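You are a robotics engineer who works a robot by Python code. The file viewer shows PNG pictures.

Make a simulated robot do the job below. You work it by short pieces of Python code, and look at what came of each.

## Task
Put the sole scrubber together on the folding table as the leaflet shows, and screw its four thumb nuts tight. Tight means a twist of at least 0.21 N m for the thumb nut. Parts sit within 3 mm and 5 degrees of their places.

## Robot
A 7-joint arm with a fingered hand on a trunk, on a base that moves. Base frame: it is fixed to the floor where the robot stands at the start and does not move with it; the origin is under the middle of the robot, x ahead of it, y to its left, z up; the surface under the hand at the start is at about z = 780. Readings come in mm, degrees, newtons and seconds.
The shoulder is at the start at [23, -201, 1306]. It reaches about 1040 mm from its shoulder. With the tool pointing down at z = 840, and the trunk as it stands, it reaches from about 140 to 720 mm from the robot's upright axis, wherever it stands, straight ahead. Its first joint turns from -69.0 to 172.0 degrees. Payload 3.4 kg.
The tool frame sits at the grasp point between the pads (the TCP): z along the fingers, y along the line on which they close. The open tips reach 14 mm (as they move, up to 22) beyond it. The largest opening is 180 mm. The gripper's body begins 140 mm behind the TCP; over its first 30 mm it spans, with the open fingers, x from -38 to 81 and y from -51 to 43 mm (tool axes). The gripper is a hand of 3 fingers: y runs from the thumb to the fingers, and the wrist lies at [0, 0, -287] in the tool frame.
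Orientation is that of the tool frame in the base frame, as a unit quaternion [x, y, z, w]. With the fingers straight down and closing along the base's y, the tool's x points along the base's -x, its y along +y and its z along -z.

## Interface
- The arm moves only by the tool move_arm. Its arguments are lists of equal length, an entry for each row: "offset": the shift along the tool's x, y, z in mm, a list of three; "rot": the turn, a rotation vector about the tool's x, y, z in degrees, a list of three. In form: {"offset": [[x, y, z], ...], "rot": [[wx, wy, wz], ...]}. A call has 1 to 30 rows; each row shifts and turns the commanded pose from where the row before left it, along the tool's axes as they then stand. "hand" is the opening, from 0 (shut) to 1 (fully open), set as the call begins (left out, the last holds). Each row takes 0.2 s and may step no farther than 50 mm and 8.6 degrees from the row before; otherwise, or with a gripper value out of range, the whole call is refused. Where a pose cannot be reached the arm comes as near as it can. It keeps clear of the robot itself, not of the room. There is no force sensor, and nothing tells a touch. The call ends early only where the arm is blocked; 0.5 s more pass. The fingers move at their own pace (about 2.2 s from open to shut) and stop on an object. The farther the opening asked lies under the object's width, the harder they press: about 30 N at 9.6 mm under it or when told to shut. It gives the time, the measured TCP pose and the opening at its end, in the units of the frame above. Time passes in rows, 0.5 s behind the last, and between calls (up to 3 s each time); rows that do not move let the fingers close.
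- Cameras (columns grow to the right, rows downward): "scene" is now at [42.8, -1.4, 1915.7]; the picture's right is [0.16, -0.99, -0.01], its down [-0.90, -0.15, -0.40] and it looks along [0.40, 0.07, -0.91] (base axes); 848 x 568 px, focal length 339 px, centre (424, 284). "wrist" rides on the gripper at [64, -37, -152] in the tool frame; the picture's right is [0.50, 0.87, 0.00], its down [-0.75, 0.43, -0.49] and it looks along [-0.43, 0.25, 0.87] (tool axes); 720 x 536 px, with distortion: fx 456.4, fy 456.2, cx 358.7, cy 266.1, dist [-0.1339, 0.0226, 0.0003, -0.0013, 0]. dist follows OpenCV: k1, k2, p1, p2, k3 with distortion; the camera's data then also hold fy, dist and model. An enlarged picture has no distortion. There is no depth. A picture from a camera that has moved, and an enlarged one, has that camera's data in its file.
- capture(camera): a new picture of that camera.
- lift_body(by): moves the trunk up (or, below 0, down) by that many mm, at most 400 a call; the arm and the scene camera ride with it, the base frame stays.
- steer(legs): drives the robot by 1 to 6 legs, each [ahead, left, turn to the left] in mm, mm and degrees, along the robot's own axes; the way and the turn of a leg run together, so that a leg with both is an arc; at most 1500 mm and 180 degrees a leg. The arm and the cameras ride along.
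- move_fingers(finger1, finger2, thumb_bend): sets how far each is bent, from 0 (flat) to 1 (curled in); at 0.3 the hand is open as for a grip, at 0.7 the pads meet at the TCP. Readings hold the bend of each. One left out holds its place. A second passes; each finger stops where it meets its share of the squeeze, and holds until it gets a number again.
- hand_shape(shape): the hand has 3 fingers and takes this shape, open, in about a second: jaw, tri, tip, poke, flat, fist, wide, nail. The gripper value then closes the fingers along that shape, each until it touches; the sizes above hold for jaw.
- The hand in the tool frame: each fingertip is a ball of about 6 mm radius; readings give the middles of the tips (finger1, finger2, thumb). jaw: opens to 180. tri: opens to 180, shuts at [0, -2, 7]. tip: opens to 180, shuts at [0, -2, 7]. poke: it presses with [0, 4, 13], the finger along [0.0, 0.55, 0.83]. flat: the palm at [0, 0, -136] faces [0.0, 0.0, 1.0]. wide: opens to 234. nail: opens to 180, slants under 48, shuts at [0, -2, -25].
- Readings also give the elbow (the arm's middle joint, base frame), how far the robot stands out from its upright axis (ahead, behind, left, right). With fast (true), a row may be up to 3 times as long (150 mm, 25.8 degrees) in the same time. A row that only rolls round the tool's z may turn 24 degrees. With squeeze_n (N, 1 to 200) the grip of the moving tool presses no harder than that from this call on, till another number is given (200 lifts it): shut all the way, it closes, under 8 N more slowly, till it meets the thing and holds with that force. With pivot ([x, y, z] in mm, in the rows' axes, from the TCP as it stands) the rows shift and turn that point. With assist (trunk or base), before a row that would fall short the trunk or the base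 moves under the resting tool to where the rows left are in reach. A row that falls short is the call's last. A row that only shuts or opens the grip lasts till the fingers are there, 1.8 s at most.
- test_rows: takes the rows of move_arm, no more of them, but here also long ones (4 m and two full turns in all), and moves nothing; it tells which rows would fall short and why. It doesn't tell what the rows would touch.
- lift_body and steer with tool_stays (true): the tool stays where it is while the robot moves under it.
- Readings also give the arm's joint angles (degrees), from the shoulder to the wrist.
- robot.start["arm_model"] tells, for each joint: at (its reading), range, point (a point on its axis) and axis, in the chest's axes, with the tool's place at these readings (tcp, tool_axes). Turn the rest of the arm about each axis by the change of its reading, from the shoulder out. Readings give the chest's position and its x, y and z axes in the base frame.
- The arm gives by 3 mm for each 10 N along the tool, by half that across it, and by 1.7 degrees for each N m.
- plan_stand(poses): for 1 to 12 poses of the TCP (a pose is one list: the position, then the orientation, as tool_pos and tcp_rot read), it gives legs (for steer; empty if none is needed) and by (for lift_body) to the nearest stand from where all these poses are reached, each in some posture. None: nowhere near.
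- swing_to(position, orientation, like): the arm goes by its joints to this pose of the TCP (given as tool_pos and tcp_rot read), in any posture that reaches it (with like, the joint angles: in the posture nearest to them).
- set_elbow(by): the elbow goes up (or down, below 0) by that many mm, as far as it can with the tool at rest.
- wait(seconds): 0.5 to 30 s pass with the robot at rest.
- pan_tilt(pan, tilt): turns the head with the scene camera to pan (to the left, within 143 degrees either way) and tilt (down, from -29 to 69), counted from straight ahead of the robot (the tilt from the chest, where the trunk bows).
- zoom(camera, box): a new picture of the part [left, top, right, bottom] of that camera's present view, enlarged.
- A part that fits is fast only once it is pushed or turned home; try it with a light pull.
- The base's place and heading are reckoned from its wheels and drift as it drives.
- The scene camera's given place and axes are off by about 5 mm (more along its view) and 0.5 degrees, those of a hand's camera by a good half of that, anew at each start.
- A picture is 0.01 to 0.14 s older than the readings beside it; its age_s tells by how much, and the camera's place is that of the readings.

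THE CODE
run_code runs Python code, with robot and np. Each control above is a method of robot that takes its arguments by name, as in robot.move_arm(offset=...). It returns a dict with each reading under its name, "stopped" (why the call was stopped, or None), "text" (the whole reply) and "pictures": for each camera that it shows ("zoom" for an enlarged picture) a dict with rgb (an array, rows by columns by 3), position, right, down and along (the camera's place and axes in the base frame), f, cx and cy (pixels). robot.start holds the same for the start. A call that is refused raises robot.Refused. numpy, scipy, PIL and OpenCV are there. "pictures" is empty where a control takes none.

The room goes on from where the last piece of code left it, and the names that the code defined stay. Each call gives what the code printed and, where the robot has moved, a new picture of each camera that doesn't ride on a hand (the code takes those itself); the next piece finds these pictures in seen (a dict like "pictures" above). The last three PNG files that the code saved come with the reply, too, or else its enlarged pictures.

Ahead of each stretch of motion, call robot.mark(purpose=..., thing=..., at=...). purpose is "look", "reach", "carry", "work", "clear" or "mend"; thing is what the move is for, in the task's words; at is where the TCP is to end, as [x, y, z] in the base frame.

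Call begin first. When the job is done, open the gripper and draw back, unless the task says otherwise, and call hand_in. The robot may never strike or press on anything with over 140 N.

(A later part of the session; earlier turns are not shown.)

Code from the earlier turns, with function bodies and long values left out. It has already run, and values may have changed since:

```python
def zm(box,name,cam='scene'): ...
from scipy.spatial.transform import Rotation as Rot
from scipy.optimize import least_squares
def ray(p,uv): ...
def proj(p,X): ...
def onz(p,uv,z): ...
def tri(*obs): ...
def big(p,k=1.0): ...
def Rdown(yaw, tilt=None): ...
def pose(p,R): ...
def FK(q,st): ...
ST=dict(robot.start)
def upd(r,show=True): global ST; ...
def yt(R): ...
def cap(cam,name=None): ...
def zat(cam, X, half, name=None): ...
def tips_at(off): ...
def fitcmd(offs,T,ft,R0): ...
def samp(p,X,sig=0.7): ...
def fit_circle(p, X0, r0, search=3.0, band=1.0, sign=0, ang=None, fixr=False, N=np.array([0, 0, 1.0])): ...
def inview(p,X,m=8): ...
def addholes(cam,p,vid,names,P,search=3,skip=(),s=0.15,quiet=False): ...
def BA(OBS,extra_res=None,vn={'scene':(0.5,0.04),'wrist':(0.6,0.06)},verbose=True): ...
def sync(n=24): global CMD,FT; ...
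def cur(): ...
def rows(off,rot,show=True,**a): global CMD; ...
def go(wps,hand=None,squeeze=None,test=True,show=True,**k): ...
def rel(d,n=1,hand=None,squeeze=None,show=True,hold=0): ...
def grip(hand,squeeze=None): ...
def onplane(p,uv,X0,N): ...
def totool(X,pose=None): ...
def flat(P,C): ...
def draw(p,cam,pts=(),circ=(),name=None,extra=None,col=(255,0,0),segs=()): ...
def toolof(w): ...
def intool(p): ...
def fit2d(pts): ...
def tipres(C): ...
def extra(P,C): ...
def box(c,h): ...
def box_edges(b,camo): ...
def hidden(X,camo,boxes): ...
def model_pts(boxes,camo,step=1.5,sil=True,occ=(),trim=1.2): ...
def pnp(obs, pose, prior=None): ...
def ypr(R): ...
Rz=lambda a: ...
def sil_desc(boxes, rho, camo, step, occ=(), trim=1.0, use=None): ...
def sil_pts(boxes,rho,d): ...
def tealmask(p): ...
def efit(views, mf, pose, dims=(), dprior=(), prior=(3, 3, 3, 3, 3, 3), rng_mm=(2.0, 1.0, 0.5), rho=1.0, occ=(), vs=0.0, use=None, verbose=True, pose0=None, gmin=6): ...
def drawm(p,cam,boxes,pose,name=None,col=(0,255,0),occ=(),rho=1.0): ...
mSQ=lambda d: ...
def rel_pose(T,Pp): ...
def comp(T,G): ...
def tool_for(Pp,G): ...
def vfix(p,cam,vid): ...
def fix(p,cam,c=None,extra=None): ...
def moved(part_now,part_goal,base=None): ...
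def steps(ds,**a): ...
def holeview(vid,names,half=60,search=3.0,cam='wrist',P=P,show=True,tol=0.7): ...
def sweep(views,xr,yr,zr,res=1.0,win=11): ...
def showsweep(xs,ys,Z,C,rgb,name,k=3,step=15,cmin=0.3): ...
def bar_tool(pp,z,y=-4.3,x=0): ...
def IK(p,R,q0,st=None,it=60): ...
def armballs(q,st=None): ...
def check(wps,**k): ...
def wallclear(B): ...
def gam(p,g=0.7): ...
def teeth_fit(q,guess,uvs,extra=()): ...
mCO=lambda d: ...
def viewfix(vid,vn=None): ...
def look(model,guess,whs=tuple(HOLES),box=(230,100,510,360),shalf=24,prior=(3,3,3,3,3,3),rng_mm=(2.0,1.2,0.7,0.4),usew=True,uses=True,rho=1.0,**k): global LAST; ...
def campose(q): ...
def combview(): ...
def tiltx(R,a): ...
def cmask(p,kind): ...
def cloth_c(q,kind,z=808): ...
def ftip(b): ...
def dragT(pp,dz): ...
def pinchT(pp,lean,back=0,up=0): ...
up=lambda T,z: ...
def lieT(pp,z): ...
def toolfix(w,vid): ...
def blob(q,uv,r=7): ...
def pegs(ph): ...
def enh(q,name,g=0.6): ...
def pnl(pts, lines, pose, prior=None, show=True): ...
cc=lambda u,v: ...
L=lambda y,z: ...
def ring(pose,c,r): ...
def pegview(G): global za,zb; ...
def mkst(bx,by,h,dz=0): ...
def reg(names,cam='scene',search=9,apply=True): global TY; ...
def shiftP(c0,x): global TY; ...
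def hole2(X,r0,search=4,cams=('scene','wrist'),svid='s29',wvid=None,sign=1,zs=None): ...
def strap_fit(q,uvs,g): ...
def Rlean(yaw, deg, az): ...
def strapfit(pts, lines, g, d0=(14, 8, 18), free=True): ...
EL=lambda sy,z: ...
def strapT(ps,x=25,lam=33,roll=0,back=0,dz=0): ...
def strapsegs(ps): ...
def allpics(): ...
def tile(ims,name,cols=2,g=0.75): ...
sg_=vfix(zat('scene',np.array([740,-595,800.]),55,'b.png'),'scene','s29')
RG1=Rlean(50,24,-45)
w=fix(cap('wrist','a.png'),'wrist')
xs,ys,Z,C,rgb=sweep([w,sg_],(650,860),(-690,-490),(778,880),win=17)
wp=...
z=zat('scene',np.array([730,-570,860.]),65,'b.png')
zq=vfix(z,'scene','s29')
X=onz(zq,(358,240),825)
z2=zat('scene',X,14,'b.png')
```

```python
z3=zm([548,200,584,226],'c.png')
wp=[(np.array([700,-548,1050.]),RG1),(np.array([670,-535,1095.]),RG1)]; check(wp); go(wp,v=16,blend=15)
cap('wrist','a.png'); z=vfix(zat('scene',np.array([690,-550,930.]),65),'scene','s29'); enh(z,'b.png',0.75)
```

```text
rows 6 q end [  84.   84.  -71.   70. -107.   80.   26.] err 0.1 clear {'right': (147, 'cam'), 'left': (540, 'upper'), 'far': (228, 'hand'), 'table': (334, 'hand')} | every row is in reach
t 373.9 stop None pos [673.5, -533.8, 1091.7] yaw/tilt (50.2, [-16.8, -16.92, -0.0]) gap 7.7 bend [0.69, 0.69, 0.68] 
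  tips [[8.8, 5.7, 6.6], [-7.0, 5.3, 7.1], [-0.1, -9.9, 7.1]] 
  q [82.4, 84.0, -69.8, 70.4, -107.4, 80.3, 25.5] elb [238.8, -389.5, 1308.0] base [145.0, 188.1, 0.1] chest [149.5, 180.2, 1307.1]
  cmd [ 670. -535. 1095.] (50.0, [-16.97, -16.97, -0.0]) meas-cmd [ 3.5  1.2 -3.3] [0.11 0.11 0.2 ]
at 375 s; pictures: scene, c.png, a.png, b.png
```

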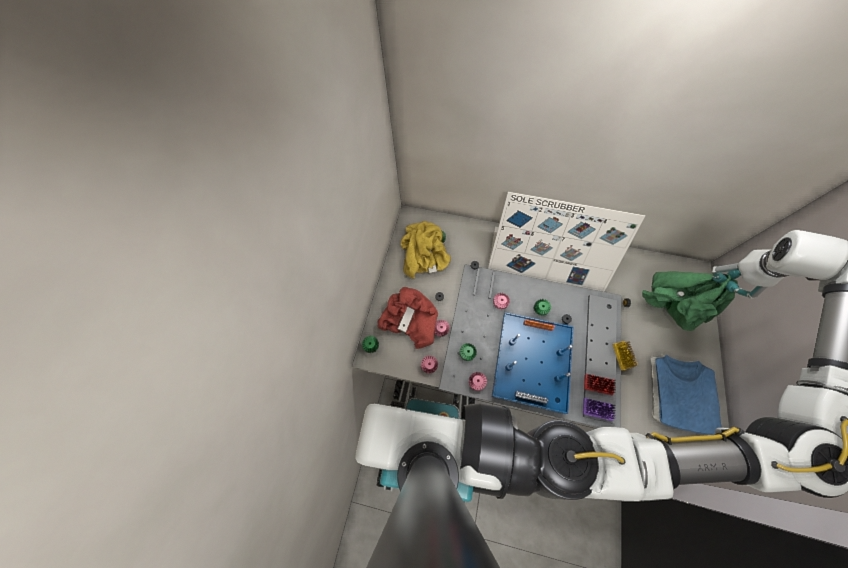

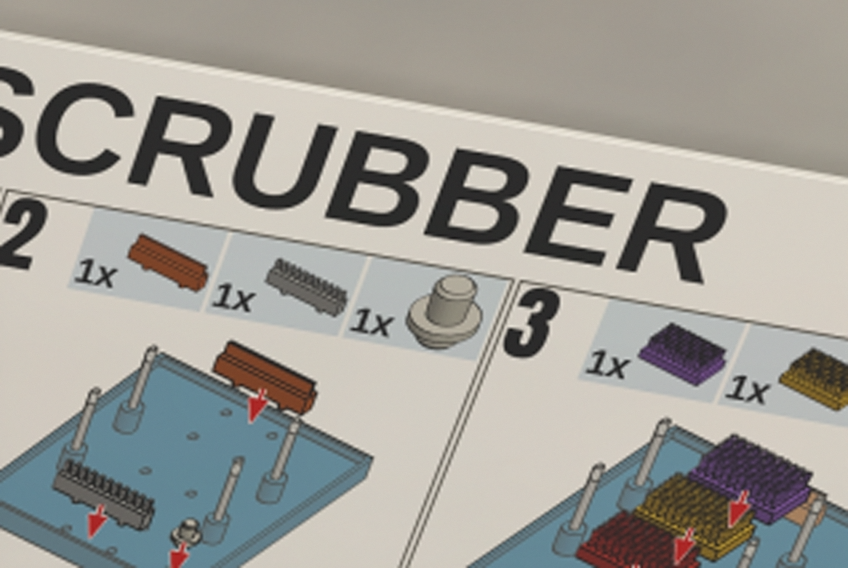

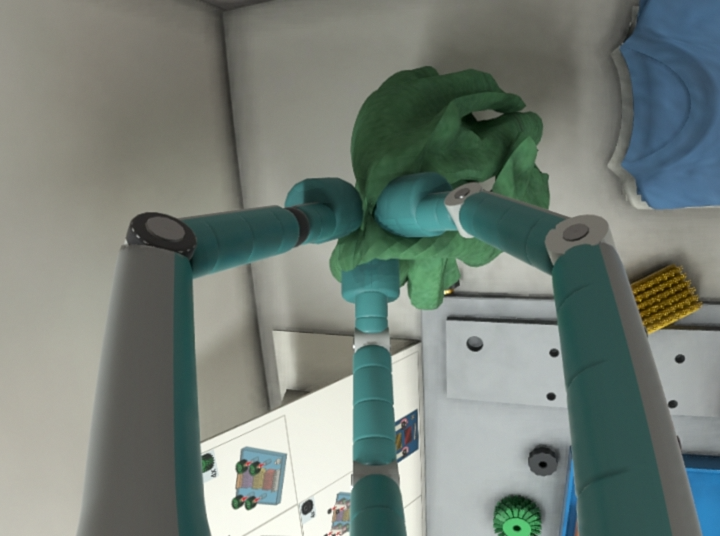

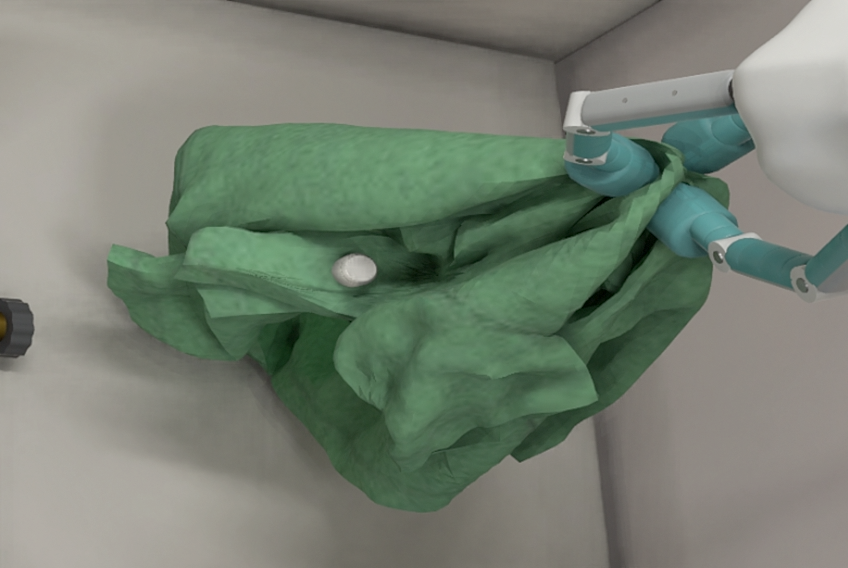

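```python
qn=np.array(ST['joint angles'])
def simbase(b,poses):
    q=qn.copy(); b0=np.array(ST['robot x, y, heading'])
    for t in np.linspace(0.1,1,10):
        st=mkst(*(b0+(np.array(b)-b0)*t)); q,e=IK(CMD[0],CMD[1],q,st)
    print(b,'after move',q.round(0),wallclear(armballs(q,st))['right'],FK(q,st)[2][3].round())
    for p,R in poses:
        q,e=IK(p,R,q,st); print('   ',p,round(e,1),q.round(0),wallclear(armballs(q,st))['right'],round(np.linalg.norm(np.array(p)+R.apply([0,0,-287])-FK(q,st)[2][1])))
for b in[(140,-30,0),(140,20,0),(140,60,0)]:
    simbase(b,[((740,-600,960),RG1),((795,-650,850),Rlean(50,25,-35)),((720,-585,900),Rlean(50,8,-35)),((720,-585,810),Rlean(50,4,-35)),((327,-194,830),Rdown(90)),((369,-112,950),Rdown(90))])
```

```text
(140, -30, 0) after move [  83.   80.  -70.  100. -111.   91.   57.] (42, 'elbow') [ 266. -600. 1305.]
    (740, -600, 960) 0.0 [  73.   72.  -76.   79. -114.   72.   50.] (62, 'elbow') 576
    (795, -650, 850) 0.2 [  64.   62.  -76.   53. -107.   52.   36.] (39, 'cam') 666
    (720, -585, 900) 0.0 [ 69.  67. -76.  63. -99.  74.  36.] (73, 'cam') 631
    (720, -585, 810) 0.0 [ 63.  60. -77.  50. -95.  69.  30.] (63, 'wrist') 673
    (327, -194, 830) 0.0 [  50.   61.  -89.  143. -130.   85.   84.] (99, 'elbow') 250
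    (369, -112, 950) 0.0 [  63.   41.  -77.  142. -107.  103.   97.] (204, 'elbow') 242
(140, 20, 0) after move [  83.   82.  -70.   94. -110.   88.   50.] (86, 'elbow') [ 249. -554. 1307.]
    (740, -600, 960) 0.0 [  73.   73.  -76.   72. -111.   68.   42.] (93, 'cam') 603
    (795, -650, 850) 0.0 [  64.   60.  -75.   42. -100.   50.   24.] (39, 'cam') 694
    (720, -585, 900) 0.0 [ 69.  67. -76.  54. -97.  73.  28.] (73, 'cam') 659
    (720, -585, 810) 0.1 [ 63.  58. -76.  39. -92.  68.  20.] (65, 'wrist') 700
    (327, -194, 830) 0.0 [  49.   73.  -88.  143. -129.   78.   74.] (107, 'elbow') 249
    (369, -112, 950) 7.9 [  63.   53.  -76.  144. -106.   98.   89.] (187, 'elbow') 223
(140, 60, 0) after move [  82.   84.  -70.   89. -109.   86.   44.] (124, 'elbow') [ 239. -516. 1308.]
    (740, -600, 960) 0.1 [  73.   73.  -76.   65. -109.   66.   35.] (94, 'cam') 627
    (795, -650, 850) 0.0 [ 64.  57. -73.  30. -95.  50.  12.] (39, 'cam') 718
    (720, -585, 900) 0.0 [ 70.  65. -75.  46. -95.  73.  20.] (73, 'cam') 683
    (720, -585, 810) 0.0 [ 64.  54. -75.  26. -90.  69.  10.] (67, 'cam') 723
    (327, -194, 830) 0.0 [  47.   82.  -87.  142. -127.   71.   66.] (126, 'elbow') 255
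    (369, -112, 950) 17.5 [  62.   64.  -75.  144. -106.   94.   81.] (180, 'elbow') 215
at 375 s; pictures: none, as the robot has not moved
```

```python
robot.mark(purpose='carry',thing='green shirt with the white plug',at=[785,-640,855])
upd(robot.steer(legs=[[-23,-183,0]],tool_stays=True)); sync(); NOW=3
c0,x=reg(['puL','puR','yeL','yeR','reL','reR','plug','stFL','stFR','stNL','stNR'],search=8)
z=fix(zat('scene',np.array([690,-550,930.]),65),'scene'); enh(z,'b.png',0.75)
```

```text
t 379.6 stop None pos [673.9, -542.3, 1093.2] yaw/tilt (50.2, [-16.7, -16.87, -0.0]) gap 7.7 bend [0.69, 0.69, 0.68] 
  tips [[8.8, 5.7, 6.6], [-7.0, 5.3, 7.1], [-0.1, -9.9, 7.1]] 
  q [81.6, 78.0, -68.8, 93.1, -111.9, 89.9, 52.2] elb [254.2, -569.4, 1308.5] base [119.6, -0.3, -0.0] chest [126.7, -8.2, 1311.2]
CMD [ 672.85 -542.27 1092.02] (50.24, [-16.82, -16.86, -0.0]) res 0.28 FT [[8.1, 5.1, 7.0], [-7.0, 5.0, 6.9], [0.0, -9.9, 7.0]]
puL [ 0.06 -0.33] 4.68 1.0
puR [ 0.05 -0.32] 4.72 1.0
yeL [-0.01 -0.36] 4.67 1.0
yeR [ 0.02 -0.33] 4.66 1.0
reL [-0.01 -0.44] 4.56 1.0
reR [ 0.02 -0.47] 4.51 1.0
plug [ 0.09 -0.48] 8.48 1.0
stFL [-0.02 -0.32] 2.98 1.0
stFR [ 0.08 -0.32] 2.98 1.0
stNL [-0.   -0.34] 3.0 1.0
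stNR [ 0.05 -0.36] 2.98 1.0
[ 0.03 -0.37  0.04] [-0.1  0.  -0.   0.   0.  -0.   0.  -0.   0.   0.   0.   0.1 -0.   0.  -0.  -0.   0.  -0.  -0.  -0.   0.  -0. ]
at 380 s; pictures: scene, b.png
```

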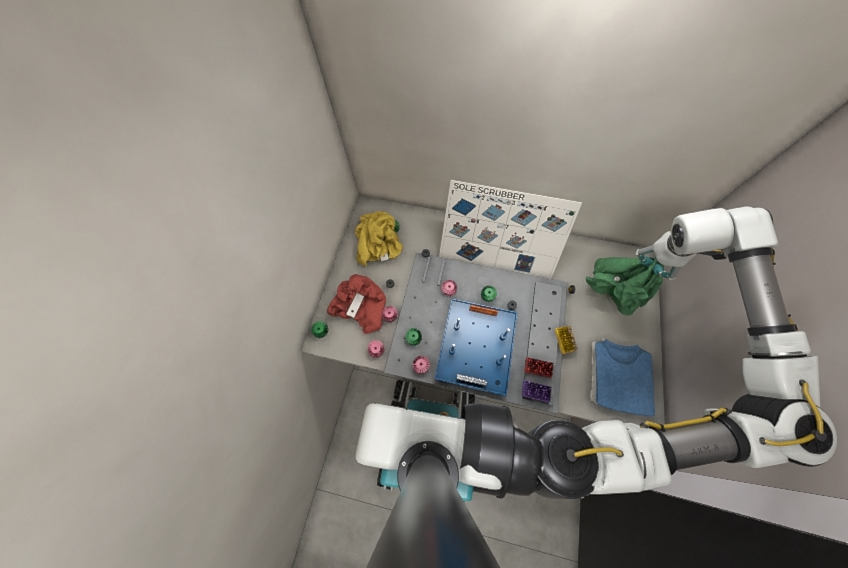

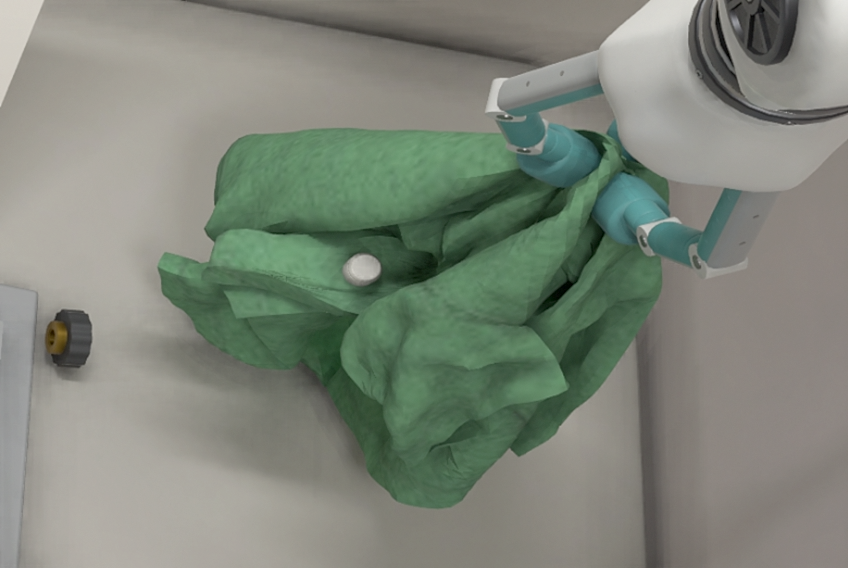

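```python
shiftP(c0,x)
print([onz(z,(362,270),h).round() for h in(860,900,940)],[onz(z,(163,258),h).round() for h in(790,820,860)])
RG2=Rlean(60,25,-35)
wp=[(np.array([680,-560,1030.]),RG1),(np.array([735,-610,930.]),RG2)]; check(wp); go(wp,v=16,blend=25)
cap('wrist','a.png'); z=fix(zat('scene',np.array([710,-570,850.]),55),'scene'); enh(z,'b.png',0.75)
```

```text
[array([ 730., -557.,  860.]), array([ 709., -536.,  900.]), array([ 687., -516.,  940.])] [array([ 758., -485.,  790.]), array([ 742., -472.,  820.]), array([ 721., -455.,  860.])]
rows 7 q end [  69.   72.  -75.   72. -110.   62.   34.] err 0.3 clear {'right': (69, 'elbow'), 'left': (726, 'upper'), 'far': (213, 'hand'), 'table': (260, 'hand')} | every row is in reach
t 383.9 stop None pos [736.0, -610.3, 928.6] yaw/tilt (60.12, [-14.12, -20.58, -0.0]) gap 8.1 bend [0.69, 0.69, 0.68] 
  tips [[8.8, 5.7, 6.6], [-7.0, 5.3, 7.1], [-0.1, -9.9, 7.1]] 
  q [66.8, 72.4, -73.0, 71.7, -110.6, 61.7, 33.7] elb [281.3, -558.1, 1261.7] base [119.6, -0.2, -0.0] chest [126.9, -7.9, 1311.2]
  cmd [ 735. -610.  930.] (60.0, [-14.34, -20.48, -0.0]) meas-cmd [ 1.  -0.3 -1.4] [ 0.18 -0.07  0.16]
at 385 s; pictures: scene, a.png, b.png
```

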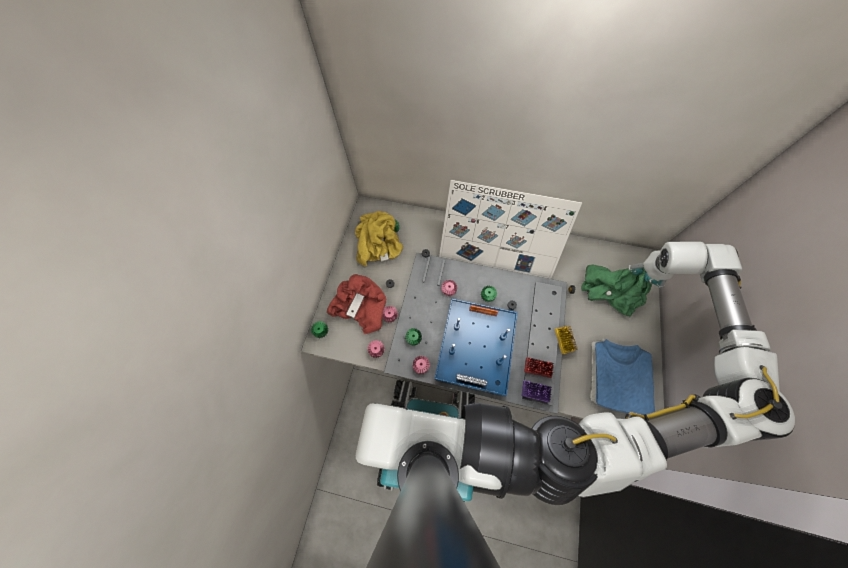

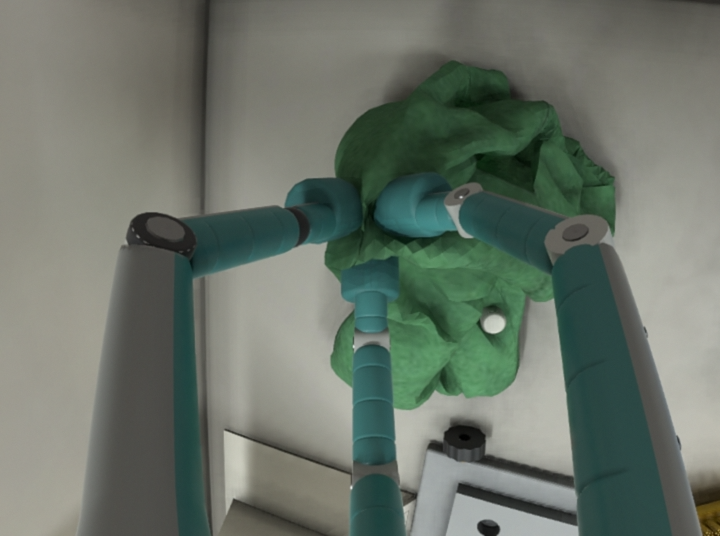

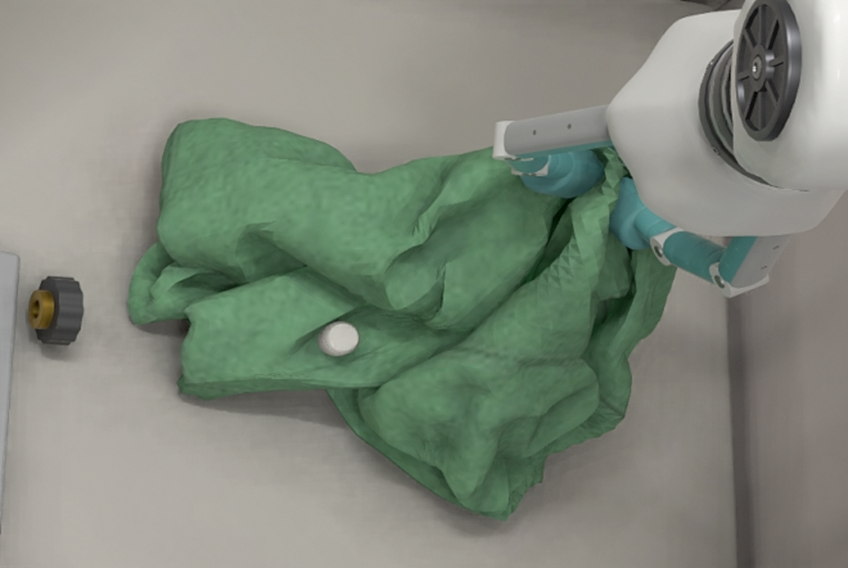

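```python
w=fix(cap('wrist'),'wrist'); Xp=tri((w,(493,323)),(z,(340,339))); print(Xp)
wp=[(np.array([778,-655,850.]),RG2)]; check(wp); go(wp,v=14)
robot.mark(purpose='clear',thing='green shirt',at=[740,-610,915])
rel([0,0,0],1,hand=0.36,hold=6)
assert ST['finger_gap']>55
robot.mark(purpose='reach',thing='white plug',at=Xp[0].round().tolist())
wp=[(CMD[0]-CMD[1].apply([0,0,55]),RG2),(Xp[0]+[0,0,62],Rdown(100))]; check(wp); go(wp,v=28,blend=20)
w=fix(cap('wrist','c.png'),'wrist'); wz=fix(zat('wrist',Xp[0],70,'a.png'),'wrist'); z=fix(zat('scene',Xp[0],30),'scene'); enh(z,'b.png',0.75)
```

```text
(array([ 689.06, -542.98,  828.07]), [1.0, 1.0])
rows 5 q end [  62.   61.  -73.   46. -105.   52.   19.] err 0.0 clear {'right': (38, 'cam'), 'left': (715, 'upper'), 'far': (166, 'hand'), 'table': (179, 'hand')} | every row is in reach
t 390.8 stop None pos [777.8, -654.2, 849.4] yaw/tilt (59.96, [-14.3, -20.51, -0.0]) gap 8.1 bend [0.69, 0.69, 0.68] 
  tips [[8.8, 5.7, 6.6], [-7.0, 5.3, 7.1], [-0.1, -9.9, 7.1]] 
  q [62.1, 61.0, -72.1, 47.3, -106.0, 52.0, 20.0] elb [337.4, -519.8, 1220.9] base [119.6, -0.2, -0.0] chest [127.8, -8.6, 1311.9]
  cmd [ 778. -655.  850.] (60.0, [-14.34, -20.48, -0.0]) meas-cmd [-0.2  0.8 -0.6] [ 0.06 -0.04 -0.03]
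t 393.1 stop None pos [777.8, -654.1, 849.3] yaw/tilt (60.01, [-14.59, -20.7, -0.0]) gap 64.5 bend [0.56, 0.56, 0.56] 
  tips [[34.5, 19.1, 7.2], [-32.7, 18.9, 6.7], [-0.4, -37.7, 7.1]] 
  q [62.1, 61.0, -72.1, 47.4, -106.1, 52.0, 20.0] elb [337.4, -519.8, 1220.9] base [119.6, -0.2, -0.0] chest [127.8, -8.5, 1311.9]
  cmd [ 778. -655.  850.] (60.0, [-14.34, -20.48, -0.0]) meas-cmd [-0.2  0.9 -0.7] [-0.26 -0.22 -0.  ]
rows 10 q end [ 68.  63. -74.  57. -96.  81. -17.] err 0.1 clear {'right': (41, 'cam'), 'left': (719, 'upper'), 'far': (165, 'cam'), 'table': (196, 'hand')} | every row is in reach
t 396.4 stop None pos [689.7, -543.5, 890.0] yaw/tilt (99.98, [0.06, 0.25, 0.0]) gap 64.5 bend [0.56, 0.56, 0.56] 
  tips [[34.5, 19.1, 7.2], [-32.7, 18.9, 6.7], [-0.4, -37.7, 7.1]] 
  q [68.4, 63.0, -75.1, 57.0, -95.9, 80.5, -16.7] elb [330.4, -528.4, 1241.7] base [119.6, -0.2, -0.0] chest [126.3, -8.1, 1313.4]
  cmd [ 689.06 -542.98  890.07] (100.0, [0.0, 0.0, 0.0]) meas-cmd [ 0.64 -0.52 -0.07] [ 0.06  0.25 -0.02]
at 396 s; pictures: scene, c.png, a.png, b.png
```

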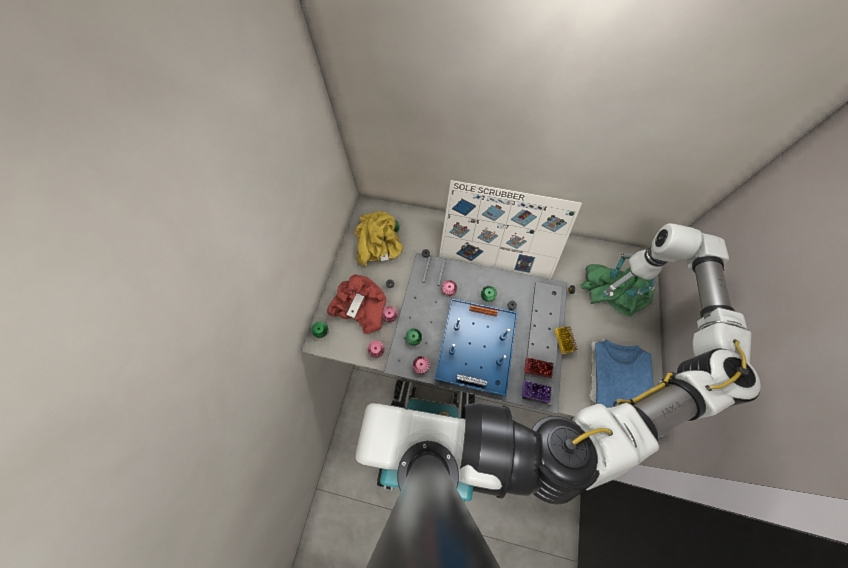

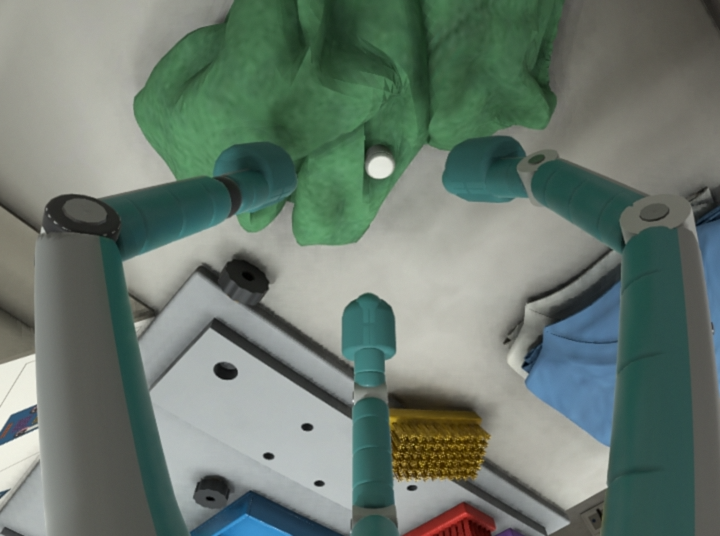

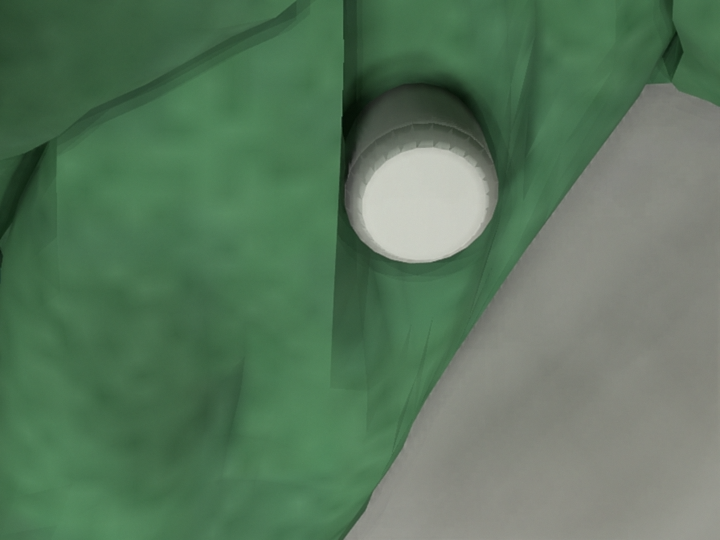

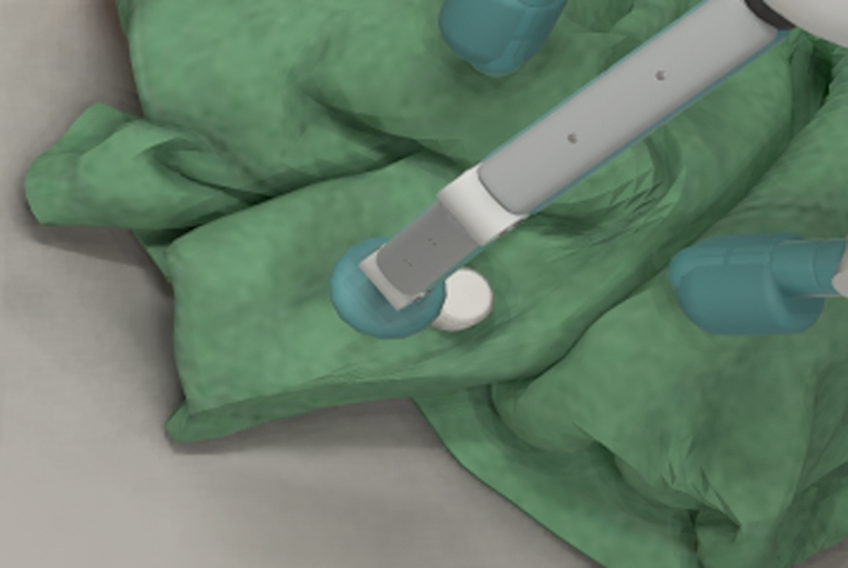

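```python
Xp=tri((wz,(424,205)),(z,(464,297))); print(Xp)
def fitcyl(obs,X0,n0,r0):
    # obs: (q, uv, kind, s): kind 'top' rim of flat end; 'sh' shoulder ring; 'side' silhouette
    def res(x):
        X=X0+x[:3]; n=np.array([x[3],x[4],1.]); n/=np.linalg.norm(n); r=[]
        for q,uv,k,s in obs:
            o,d=ray(q,uv)
            if k=='top': t=((X-o)@n)/(d@n); r.append((np.linalg.norm(o+t*d-X)-x[5])/s)
            elif k=='sh': C=X-n*x[7]; t=((C-o)@n)/(d@n); r.append((np.linalg.norm(o+t*d-C)-x[6])/s)
            elif k=='side': m=np.cross(d,n); m/=np.linalg.norm(m); r.append((abs((o-X)@m)-x[6])/s)
        return np.r_[r,x[:3]/2,(x[7]-1.8)/0.4]
    so=least_squares(res,[0,0,0,n0[0],n0[1],r0-1.2,r0,1.8],loss='soft_l1'); x=so.x; n=np.array([x[3],x[4],1.]); n/=np.linalg.norm(n); print(so.fun.round(1)); return X0+x[:3],n,x[5:]
obs=[(wz,uv,'top',0.1) for uv in[(363,205),(380,166),(424,148),(467,163),(487,203),(468,246),(422,262),(378,246)]]+[(wz,uv,'sh',0.12) for uv in[(420,123),(375,140),(470,138)]]+[(wz,uv,'side',0.1) for uv in[(345,192),(498,190),(352,140),(486,140)]]+[(z,uv,'top',0.25) for uv in[(492,298),(465,269),(484,277),(482,318)]]
Xq,nq,dq=fitcyl(obs,Xp[0],(-0.2,0),7.5); print(Xq,nq,dq)
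o,d=ray(wz,(420,84)); ts=np.linspace(5,25,81); print([(t,round(float(np.linalg.norm(o+((Xq-nq*t-o)@nq)/(d@nq)*d-(Xq-nq*t))),1)) for t in ts[::8]])
```

```text
(array([ 688.05, -552.53,  827.28]), [0.62, 0.62])
[-0.9  0.1 -0.1 -0.6  0.1  0.5 -0.8  0.9  0.4  0.9 -0.4  4.9  0.4 -2.7 -5.1  2.  -1.5  0.6  7.2  0.3  0.1  0.7  3. ]
[ 688.71 -552.3   828.65] [-0.08  0.12  0.99] [5.99 7.13 3.  ]
[(np.float64(5.0), 10.2), (np.float64(7.0), 9.4), (np.float64(9.0), 8.5), (np.float64(11.0), 7.6), (np.float64(13.0), 6.8), (np.float64(15.0), 5.9), (np.float64(17.0), 5.1), (np.float64(19.0), 4.2), (np.float64(21.0), 3.4), (np.float64(23.0), 2.5), (np.float64(25.0), 1.7)]
at 396 s; pictures: none, as the robot has not moved
```

```python
w=cap('wrist'); e=toolof(w)[0]-CMD[0]; print(e)
tgt=np.array([688.6,-552.4,831.0])-e
go([(tgt+[0,0,14],CMD[1])],hand=0.125,v=16)
w=cap('wrist'); wz2=fix(zm([290,150,450,269],'a.png','wrist'),'wrist'); T=toolof(w); print(T[0]-CMD[0])
draw(wz2,None,segs=[ring((Xq,Rz(0)),[0,0,0],6.0)],circ=[(T[0]+T[1].apply(t),6) for t in ST['fingertips']],name='a.png');
```

```text
[0.43 0.65 0.51]
t 398.1 stop None pos [689.2, -552.3, 845.7] yaw/tilt (99.82, [0.15, 0.18, 0.0]) gap 23.5 bend [0.65, 0.65, 0.65] 
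  tips [[15.3, 8.6, 6.5], [-14.8, 9.6, 7.4], [0.6, -18.1, 6.8]] 
  q [66.0, 61.6, -76.5, 53.0, -94.5, 76.4, -19.2] elb [342.9, -523.3, 1224.4] base [119.6, -0.2, -0.0] chest [128.1, -7.6, 1303.9]
  cmd [ 688.17 -553.05  844.49] (100.0, [0.0, 0.0, 0.0]) meas-cmd [1.03 0.75 1.21] [ 0.15  0.18 -0.18]
[-0.91  1.7  -0.3 ]
at 398 s; pictures: scene, a.png
```

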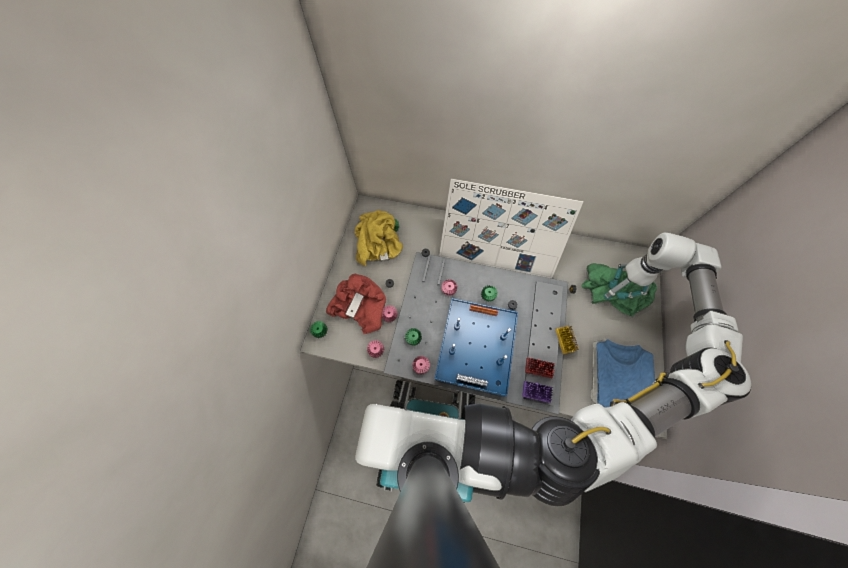

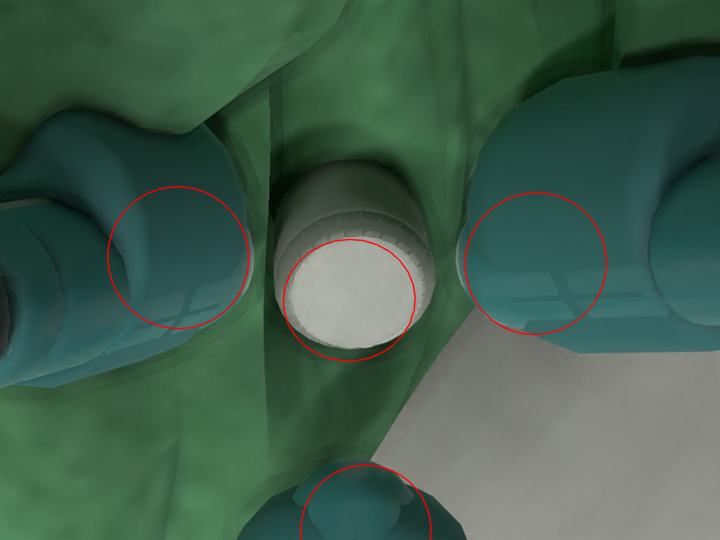

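```python
import inspect
w=cap('wrist','a.png'); z=zat('wrist',Xq,110,'b.png'); s=cap('scene','c.png'); print(ST)
```

```text
{'stopped': None, 'time': 398.1, 'tool_pos': [689.2, -552.3, 845.7], 'tcp_rot': [0.765, -0.644, -0.002, 0.0], 'finger_gap': 23.5, 'shape': 'jaw', 'bend': [0.65, 0.65, 0.65], 'fingertips': [[15.3, 8.6, 6.5], [-14.8, 9.6, 7.4], [0.6, -18.1, 6.8]], 'joint angles': [66.0, 61.6, -76.5, 53.0, -94.5, 76.4, -19.2], 'elbow': [342.9, -523.3, 1224.4], "joints allow a turn about the tool's z of": [190.0, -150.0], 'trunk travel left (down, up)': [-412.0, 130.0], 'robot x, y, heading': [119.6, -0.2, -0.0], 'stands out': [638.0, 280.0, 242.0, 664.0], 'chest position': [128.1, -7.6, 1303.9], 'chest axes': [[0.9999, 0.0025, -0.0148], [-0.0024, 1.0, 0.0063], [0.0148, -0.0063, 0.9999]], 'head pan, tilt': [9.5, 66.2], 'cmd': (array([ 688.17, -553.05,  844.49]), Rotation.from_matrix(array([[ 0.17, -0.98, -0.  ],
                            [-0.98, -0.17, -0.  ],
                            [ 0.  ,  0.  , -1.  ]])))}
at 400 s; pictures: a.png, b.png, c.png
```

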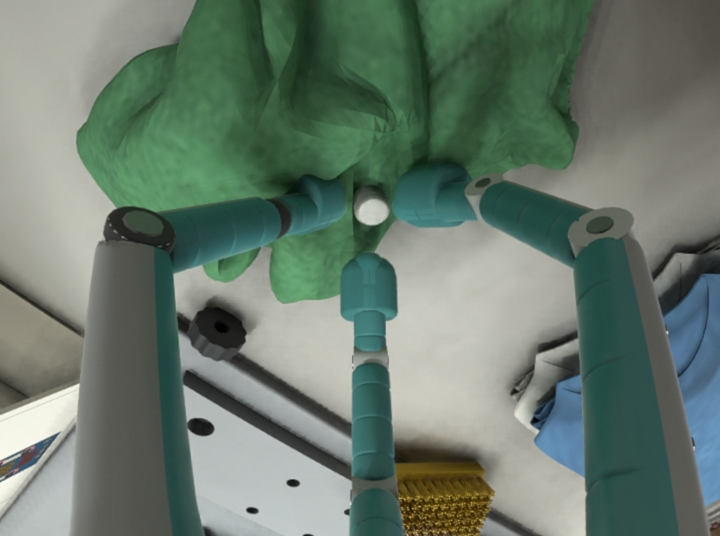

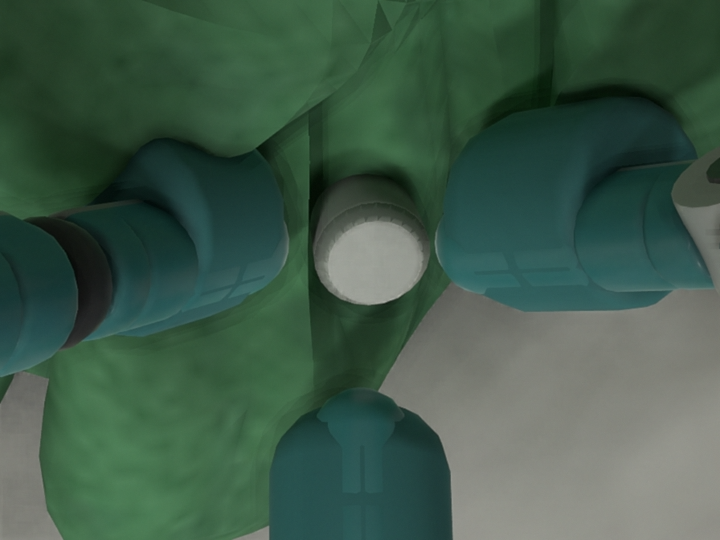

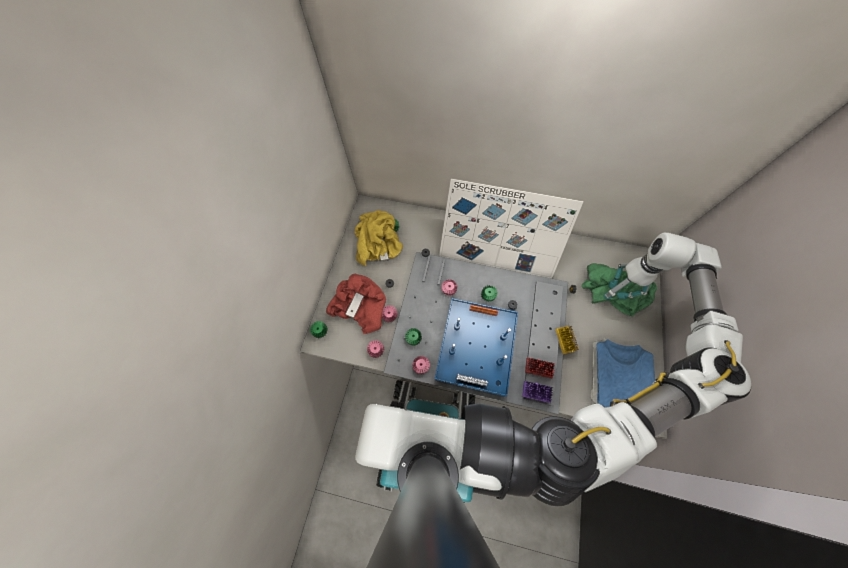

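```python
robot.mark(purpose='reach',thing='white plug',at=[688,-553,831])
r=rel([0,0,-13.5],3)
z=zat('wrist',Xq,110,'b.png'); zs=zat('scene',Xq,24,'c.png')
```

```text
t 401.3 stop None pos [687.7, -551.6, 831.5] yaw/tilt (99.98, [0.06, 0.25, 0.0]) gap 23.6 bend [0.65, 0.65, 0.65] 
  tips [[15.3, 8.6, 6.5], [-14.8, 9.6, 7.4], [-0.5, -16.6, 7.1]] 
  q [64.9, 60.9, -76.5, 51.9, -94.3, 75.1, -19.8] elb [343.0, -524.4, 1217.1] base [119.6, -0.2, -0.0] chest [128.2, -7.6, 1303.9]
  cmd [ 688.17 -553.05  830.99] (100.0, [0.0, 0.0, 0.0]) meas-cmd [-0.47  1.45  0.51] [ 0.06  0.25 -0.02]
at 401 s; pictures: scene, b.png, c.png
```

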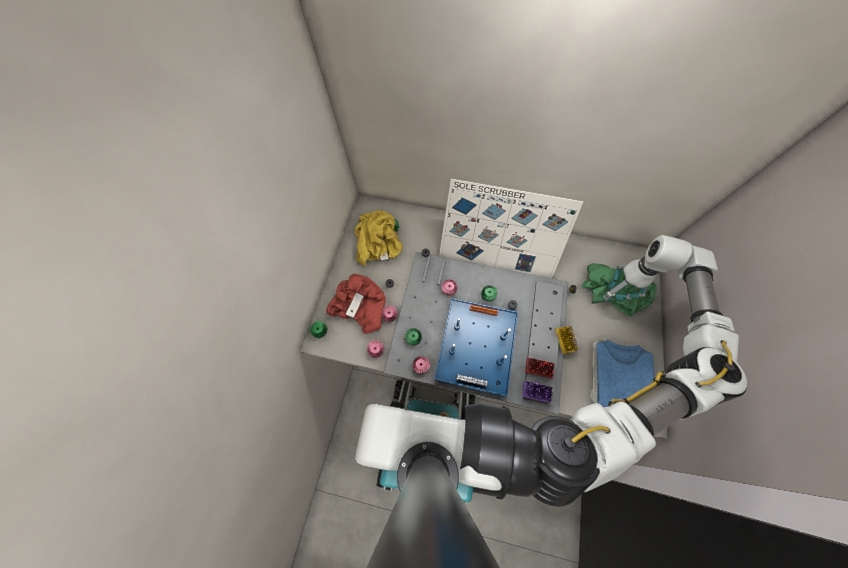

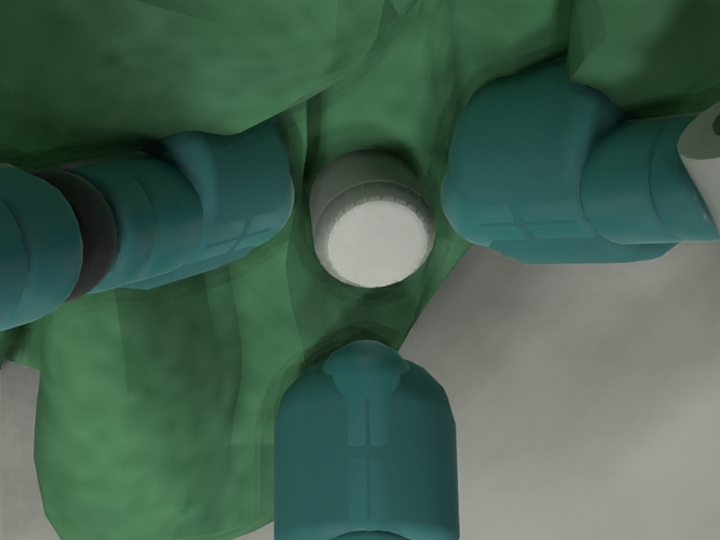

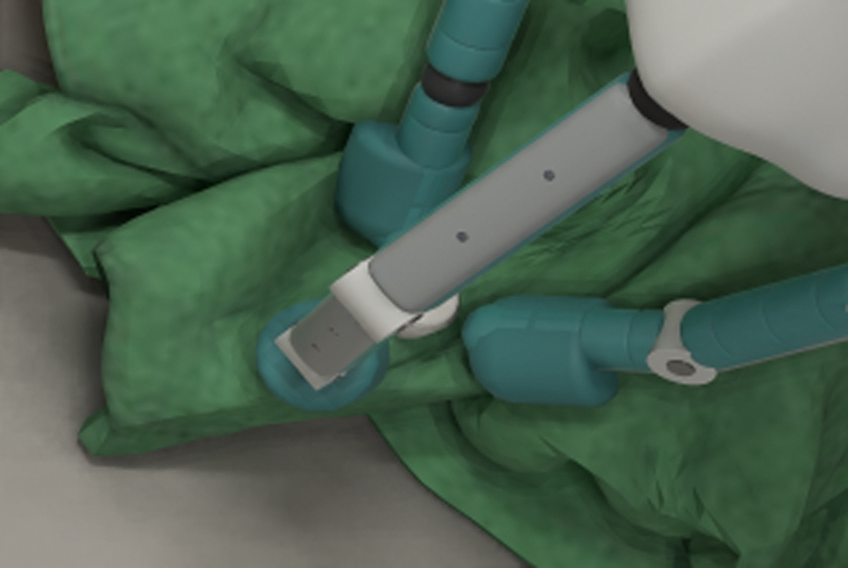

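```python
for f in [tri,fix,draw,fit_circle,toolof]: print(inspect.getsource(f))
q=fix(z,'wrist'); qs=fix(zs,'scene')
X,res=tri([(q,376,244),(qs,425,311)]) if False else (None,None)
pT,RT=np.array(ST['tool_pos']),Rot.from_quat(ST['tcp_rot'])
for zz in [815,820,825,830]:
    X=onz(q,376,244,zz) if True else None
    print(zz,X,RT.inv().apply(X-pT),proj(qs,X), np.linalg.norm(X-q['position'])*104/q['f'])
```

```text
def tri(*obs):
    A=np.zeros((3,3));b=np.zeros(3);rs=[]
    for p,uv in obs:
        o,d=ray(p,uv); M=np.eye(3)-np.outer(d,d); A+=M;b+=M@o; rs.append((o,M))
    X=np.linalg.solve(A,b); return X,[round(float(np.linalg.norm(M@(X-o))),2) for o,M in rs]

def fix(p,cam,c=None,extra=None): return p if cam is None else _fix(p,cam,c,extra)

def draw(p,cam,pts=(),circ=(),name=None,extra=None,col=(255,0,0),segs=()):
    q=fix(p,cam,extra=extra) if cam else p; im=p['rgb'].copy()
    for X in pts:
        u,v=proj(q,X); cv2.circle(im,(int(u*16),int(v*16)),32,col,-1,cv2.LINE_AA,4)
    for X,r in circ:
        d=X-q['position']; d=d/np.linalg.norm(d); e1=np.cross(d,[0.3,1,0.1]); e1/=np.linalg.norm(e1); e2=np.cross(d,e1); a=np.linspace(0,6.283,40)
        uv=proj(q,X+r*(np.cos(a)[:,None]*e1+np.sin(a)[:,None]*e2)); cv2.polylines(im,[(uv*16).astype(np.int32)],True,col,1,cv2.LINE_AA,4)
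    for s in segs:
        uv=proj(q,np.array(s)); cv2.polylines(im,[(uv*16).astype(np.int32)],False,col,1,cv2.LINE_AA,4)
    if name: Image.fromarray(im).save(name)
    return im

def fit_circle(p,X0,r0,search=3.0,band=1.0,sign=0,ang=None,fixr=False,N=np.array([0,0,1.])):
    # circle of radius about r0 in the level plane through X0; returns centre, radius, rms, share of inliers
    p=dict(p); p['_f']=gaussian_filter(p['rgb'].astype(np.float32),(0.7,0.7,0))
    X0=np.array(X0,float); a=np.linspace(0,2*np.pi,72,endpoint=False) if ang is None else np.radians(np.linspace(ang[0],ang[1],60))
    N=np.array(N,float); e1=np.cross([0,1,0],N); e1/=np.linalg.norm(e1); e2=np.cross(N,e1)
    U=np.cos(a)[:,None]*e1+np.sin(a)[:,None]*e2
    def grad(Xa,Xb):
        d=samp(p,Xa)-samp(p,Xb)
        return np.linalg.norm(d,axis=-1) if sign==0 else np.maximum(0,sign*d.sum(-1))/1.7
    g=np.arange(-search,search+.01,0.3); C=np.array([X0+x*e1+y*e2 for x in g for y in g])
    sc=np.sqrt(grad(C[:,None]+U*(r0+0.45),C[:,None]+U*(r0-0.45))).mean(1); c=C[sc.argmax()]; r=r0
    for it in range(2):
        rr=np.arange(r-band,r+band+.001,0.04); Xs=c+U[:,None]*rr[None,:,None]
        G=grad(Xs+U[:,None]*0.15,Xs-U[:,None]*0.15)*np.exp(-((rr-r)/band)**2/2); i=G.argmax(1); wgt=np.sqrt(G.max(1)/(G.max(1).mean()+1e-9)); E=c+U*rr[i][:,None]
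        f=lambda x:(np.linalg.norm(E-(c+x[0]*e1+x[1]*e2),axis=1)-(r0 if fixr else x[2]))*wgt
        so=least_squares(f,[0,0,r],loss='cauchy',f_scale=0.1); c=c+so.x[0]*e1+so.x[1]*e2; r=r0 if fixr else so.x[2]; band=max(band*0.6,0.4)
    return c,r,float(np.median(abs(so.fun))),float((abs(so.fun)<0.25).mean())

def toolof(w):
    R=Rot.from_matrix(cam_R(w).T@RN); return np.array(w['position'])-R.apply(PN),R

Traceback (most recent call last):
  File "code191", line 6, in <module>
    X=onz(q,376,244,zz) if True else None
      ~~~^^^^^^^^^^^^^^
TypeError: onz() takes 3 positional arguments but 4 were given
at 401 s; pictures: none, as the robot has not moved
```

```python
for zz in [815,820,825,830]:
    X=onz(q,(376,244),zz)
    print(zz,X,RT.inv().apply(X-pT),proj(qs,X), np.linalg.norm(X-q['position'])*104/q['f'])
print(tri((q,(376,244)),(qs,(425,311))))
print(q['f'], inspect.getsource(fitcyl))
```

```text
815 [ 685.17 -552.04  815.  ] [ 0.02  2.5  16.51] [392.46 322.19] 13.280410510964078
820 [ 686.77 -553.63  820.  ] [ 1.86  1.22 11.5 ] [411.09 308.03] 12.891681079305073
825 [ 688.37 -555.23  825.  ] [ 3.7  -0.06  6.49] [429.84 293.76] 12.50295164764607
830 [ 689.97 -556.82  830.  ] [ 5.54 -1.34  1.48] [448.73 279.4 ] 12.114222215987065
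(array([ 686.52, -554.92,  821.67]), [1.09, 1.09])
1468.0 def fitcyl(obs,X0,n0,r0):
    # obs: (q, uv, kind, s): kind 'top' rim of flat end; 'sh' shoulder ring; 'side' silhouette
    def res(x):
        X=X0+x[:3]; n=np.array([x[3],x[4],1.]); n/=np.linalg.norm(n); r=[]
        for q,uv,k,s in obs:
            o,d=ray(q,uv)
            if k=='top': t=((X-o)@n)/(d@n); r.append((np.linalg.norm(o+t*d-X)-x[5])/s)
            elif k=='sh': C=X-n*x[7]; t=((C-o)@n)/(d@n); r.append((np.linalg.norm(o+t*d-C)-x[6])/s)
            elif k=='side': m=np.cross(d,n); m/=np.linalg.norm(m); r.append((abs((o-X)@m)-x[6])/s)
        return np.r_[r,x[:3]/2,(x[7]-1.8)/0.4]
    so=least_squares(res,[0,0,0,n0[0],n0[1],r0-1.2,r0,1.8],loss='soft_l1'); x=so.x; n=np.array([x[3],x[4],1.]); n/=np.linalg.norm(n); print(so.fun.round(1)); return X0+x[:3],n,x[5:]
at 401 s; pictures: none, as the robot has not moved
```

```python
robot.mark(purpose='reach',thing='white plug',at=[688,-554,822])
r=rel([-0.3,-1.2,-9],3)
z=zat('wrist',Xq-[0,0,8],110,'b.png'); zs=zat('scene',Xq-[0,0,8],24,'c.png')
```

```text
t 402.2 stop None pos [687.1, -554.4, 822.3] yaw/tilt (99.98, [0.06, 0.25, 0.0]) gap 23.6 bend [0.65, 0.65, 0.65] 
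  tips [[15.3, 8.6, 6.5], [-14.8, 9.6, 7.4], [-0.5, -16.6, 7.1]] 
  q [64.1, 60.3, -76.5, 50.6, -94.1, 74.3, -20.5] elb [346.1, -518.3, 1212.0] base [119.6, -0.2, -0.0] chest [128.0, -7.5, 1303.9]
  cmd [ 687.87 -554.25  821.99] (100.0, [0.0, 0.0, 0.0]) meas-cmd [-0.77 -0.15  0.31] [ 0.06  0.25 -0.02]
at 402 s; pictures: scene, b.png, c.png
```

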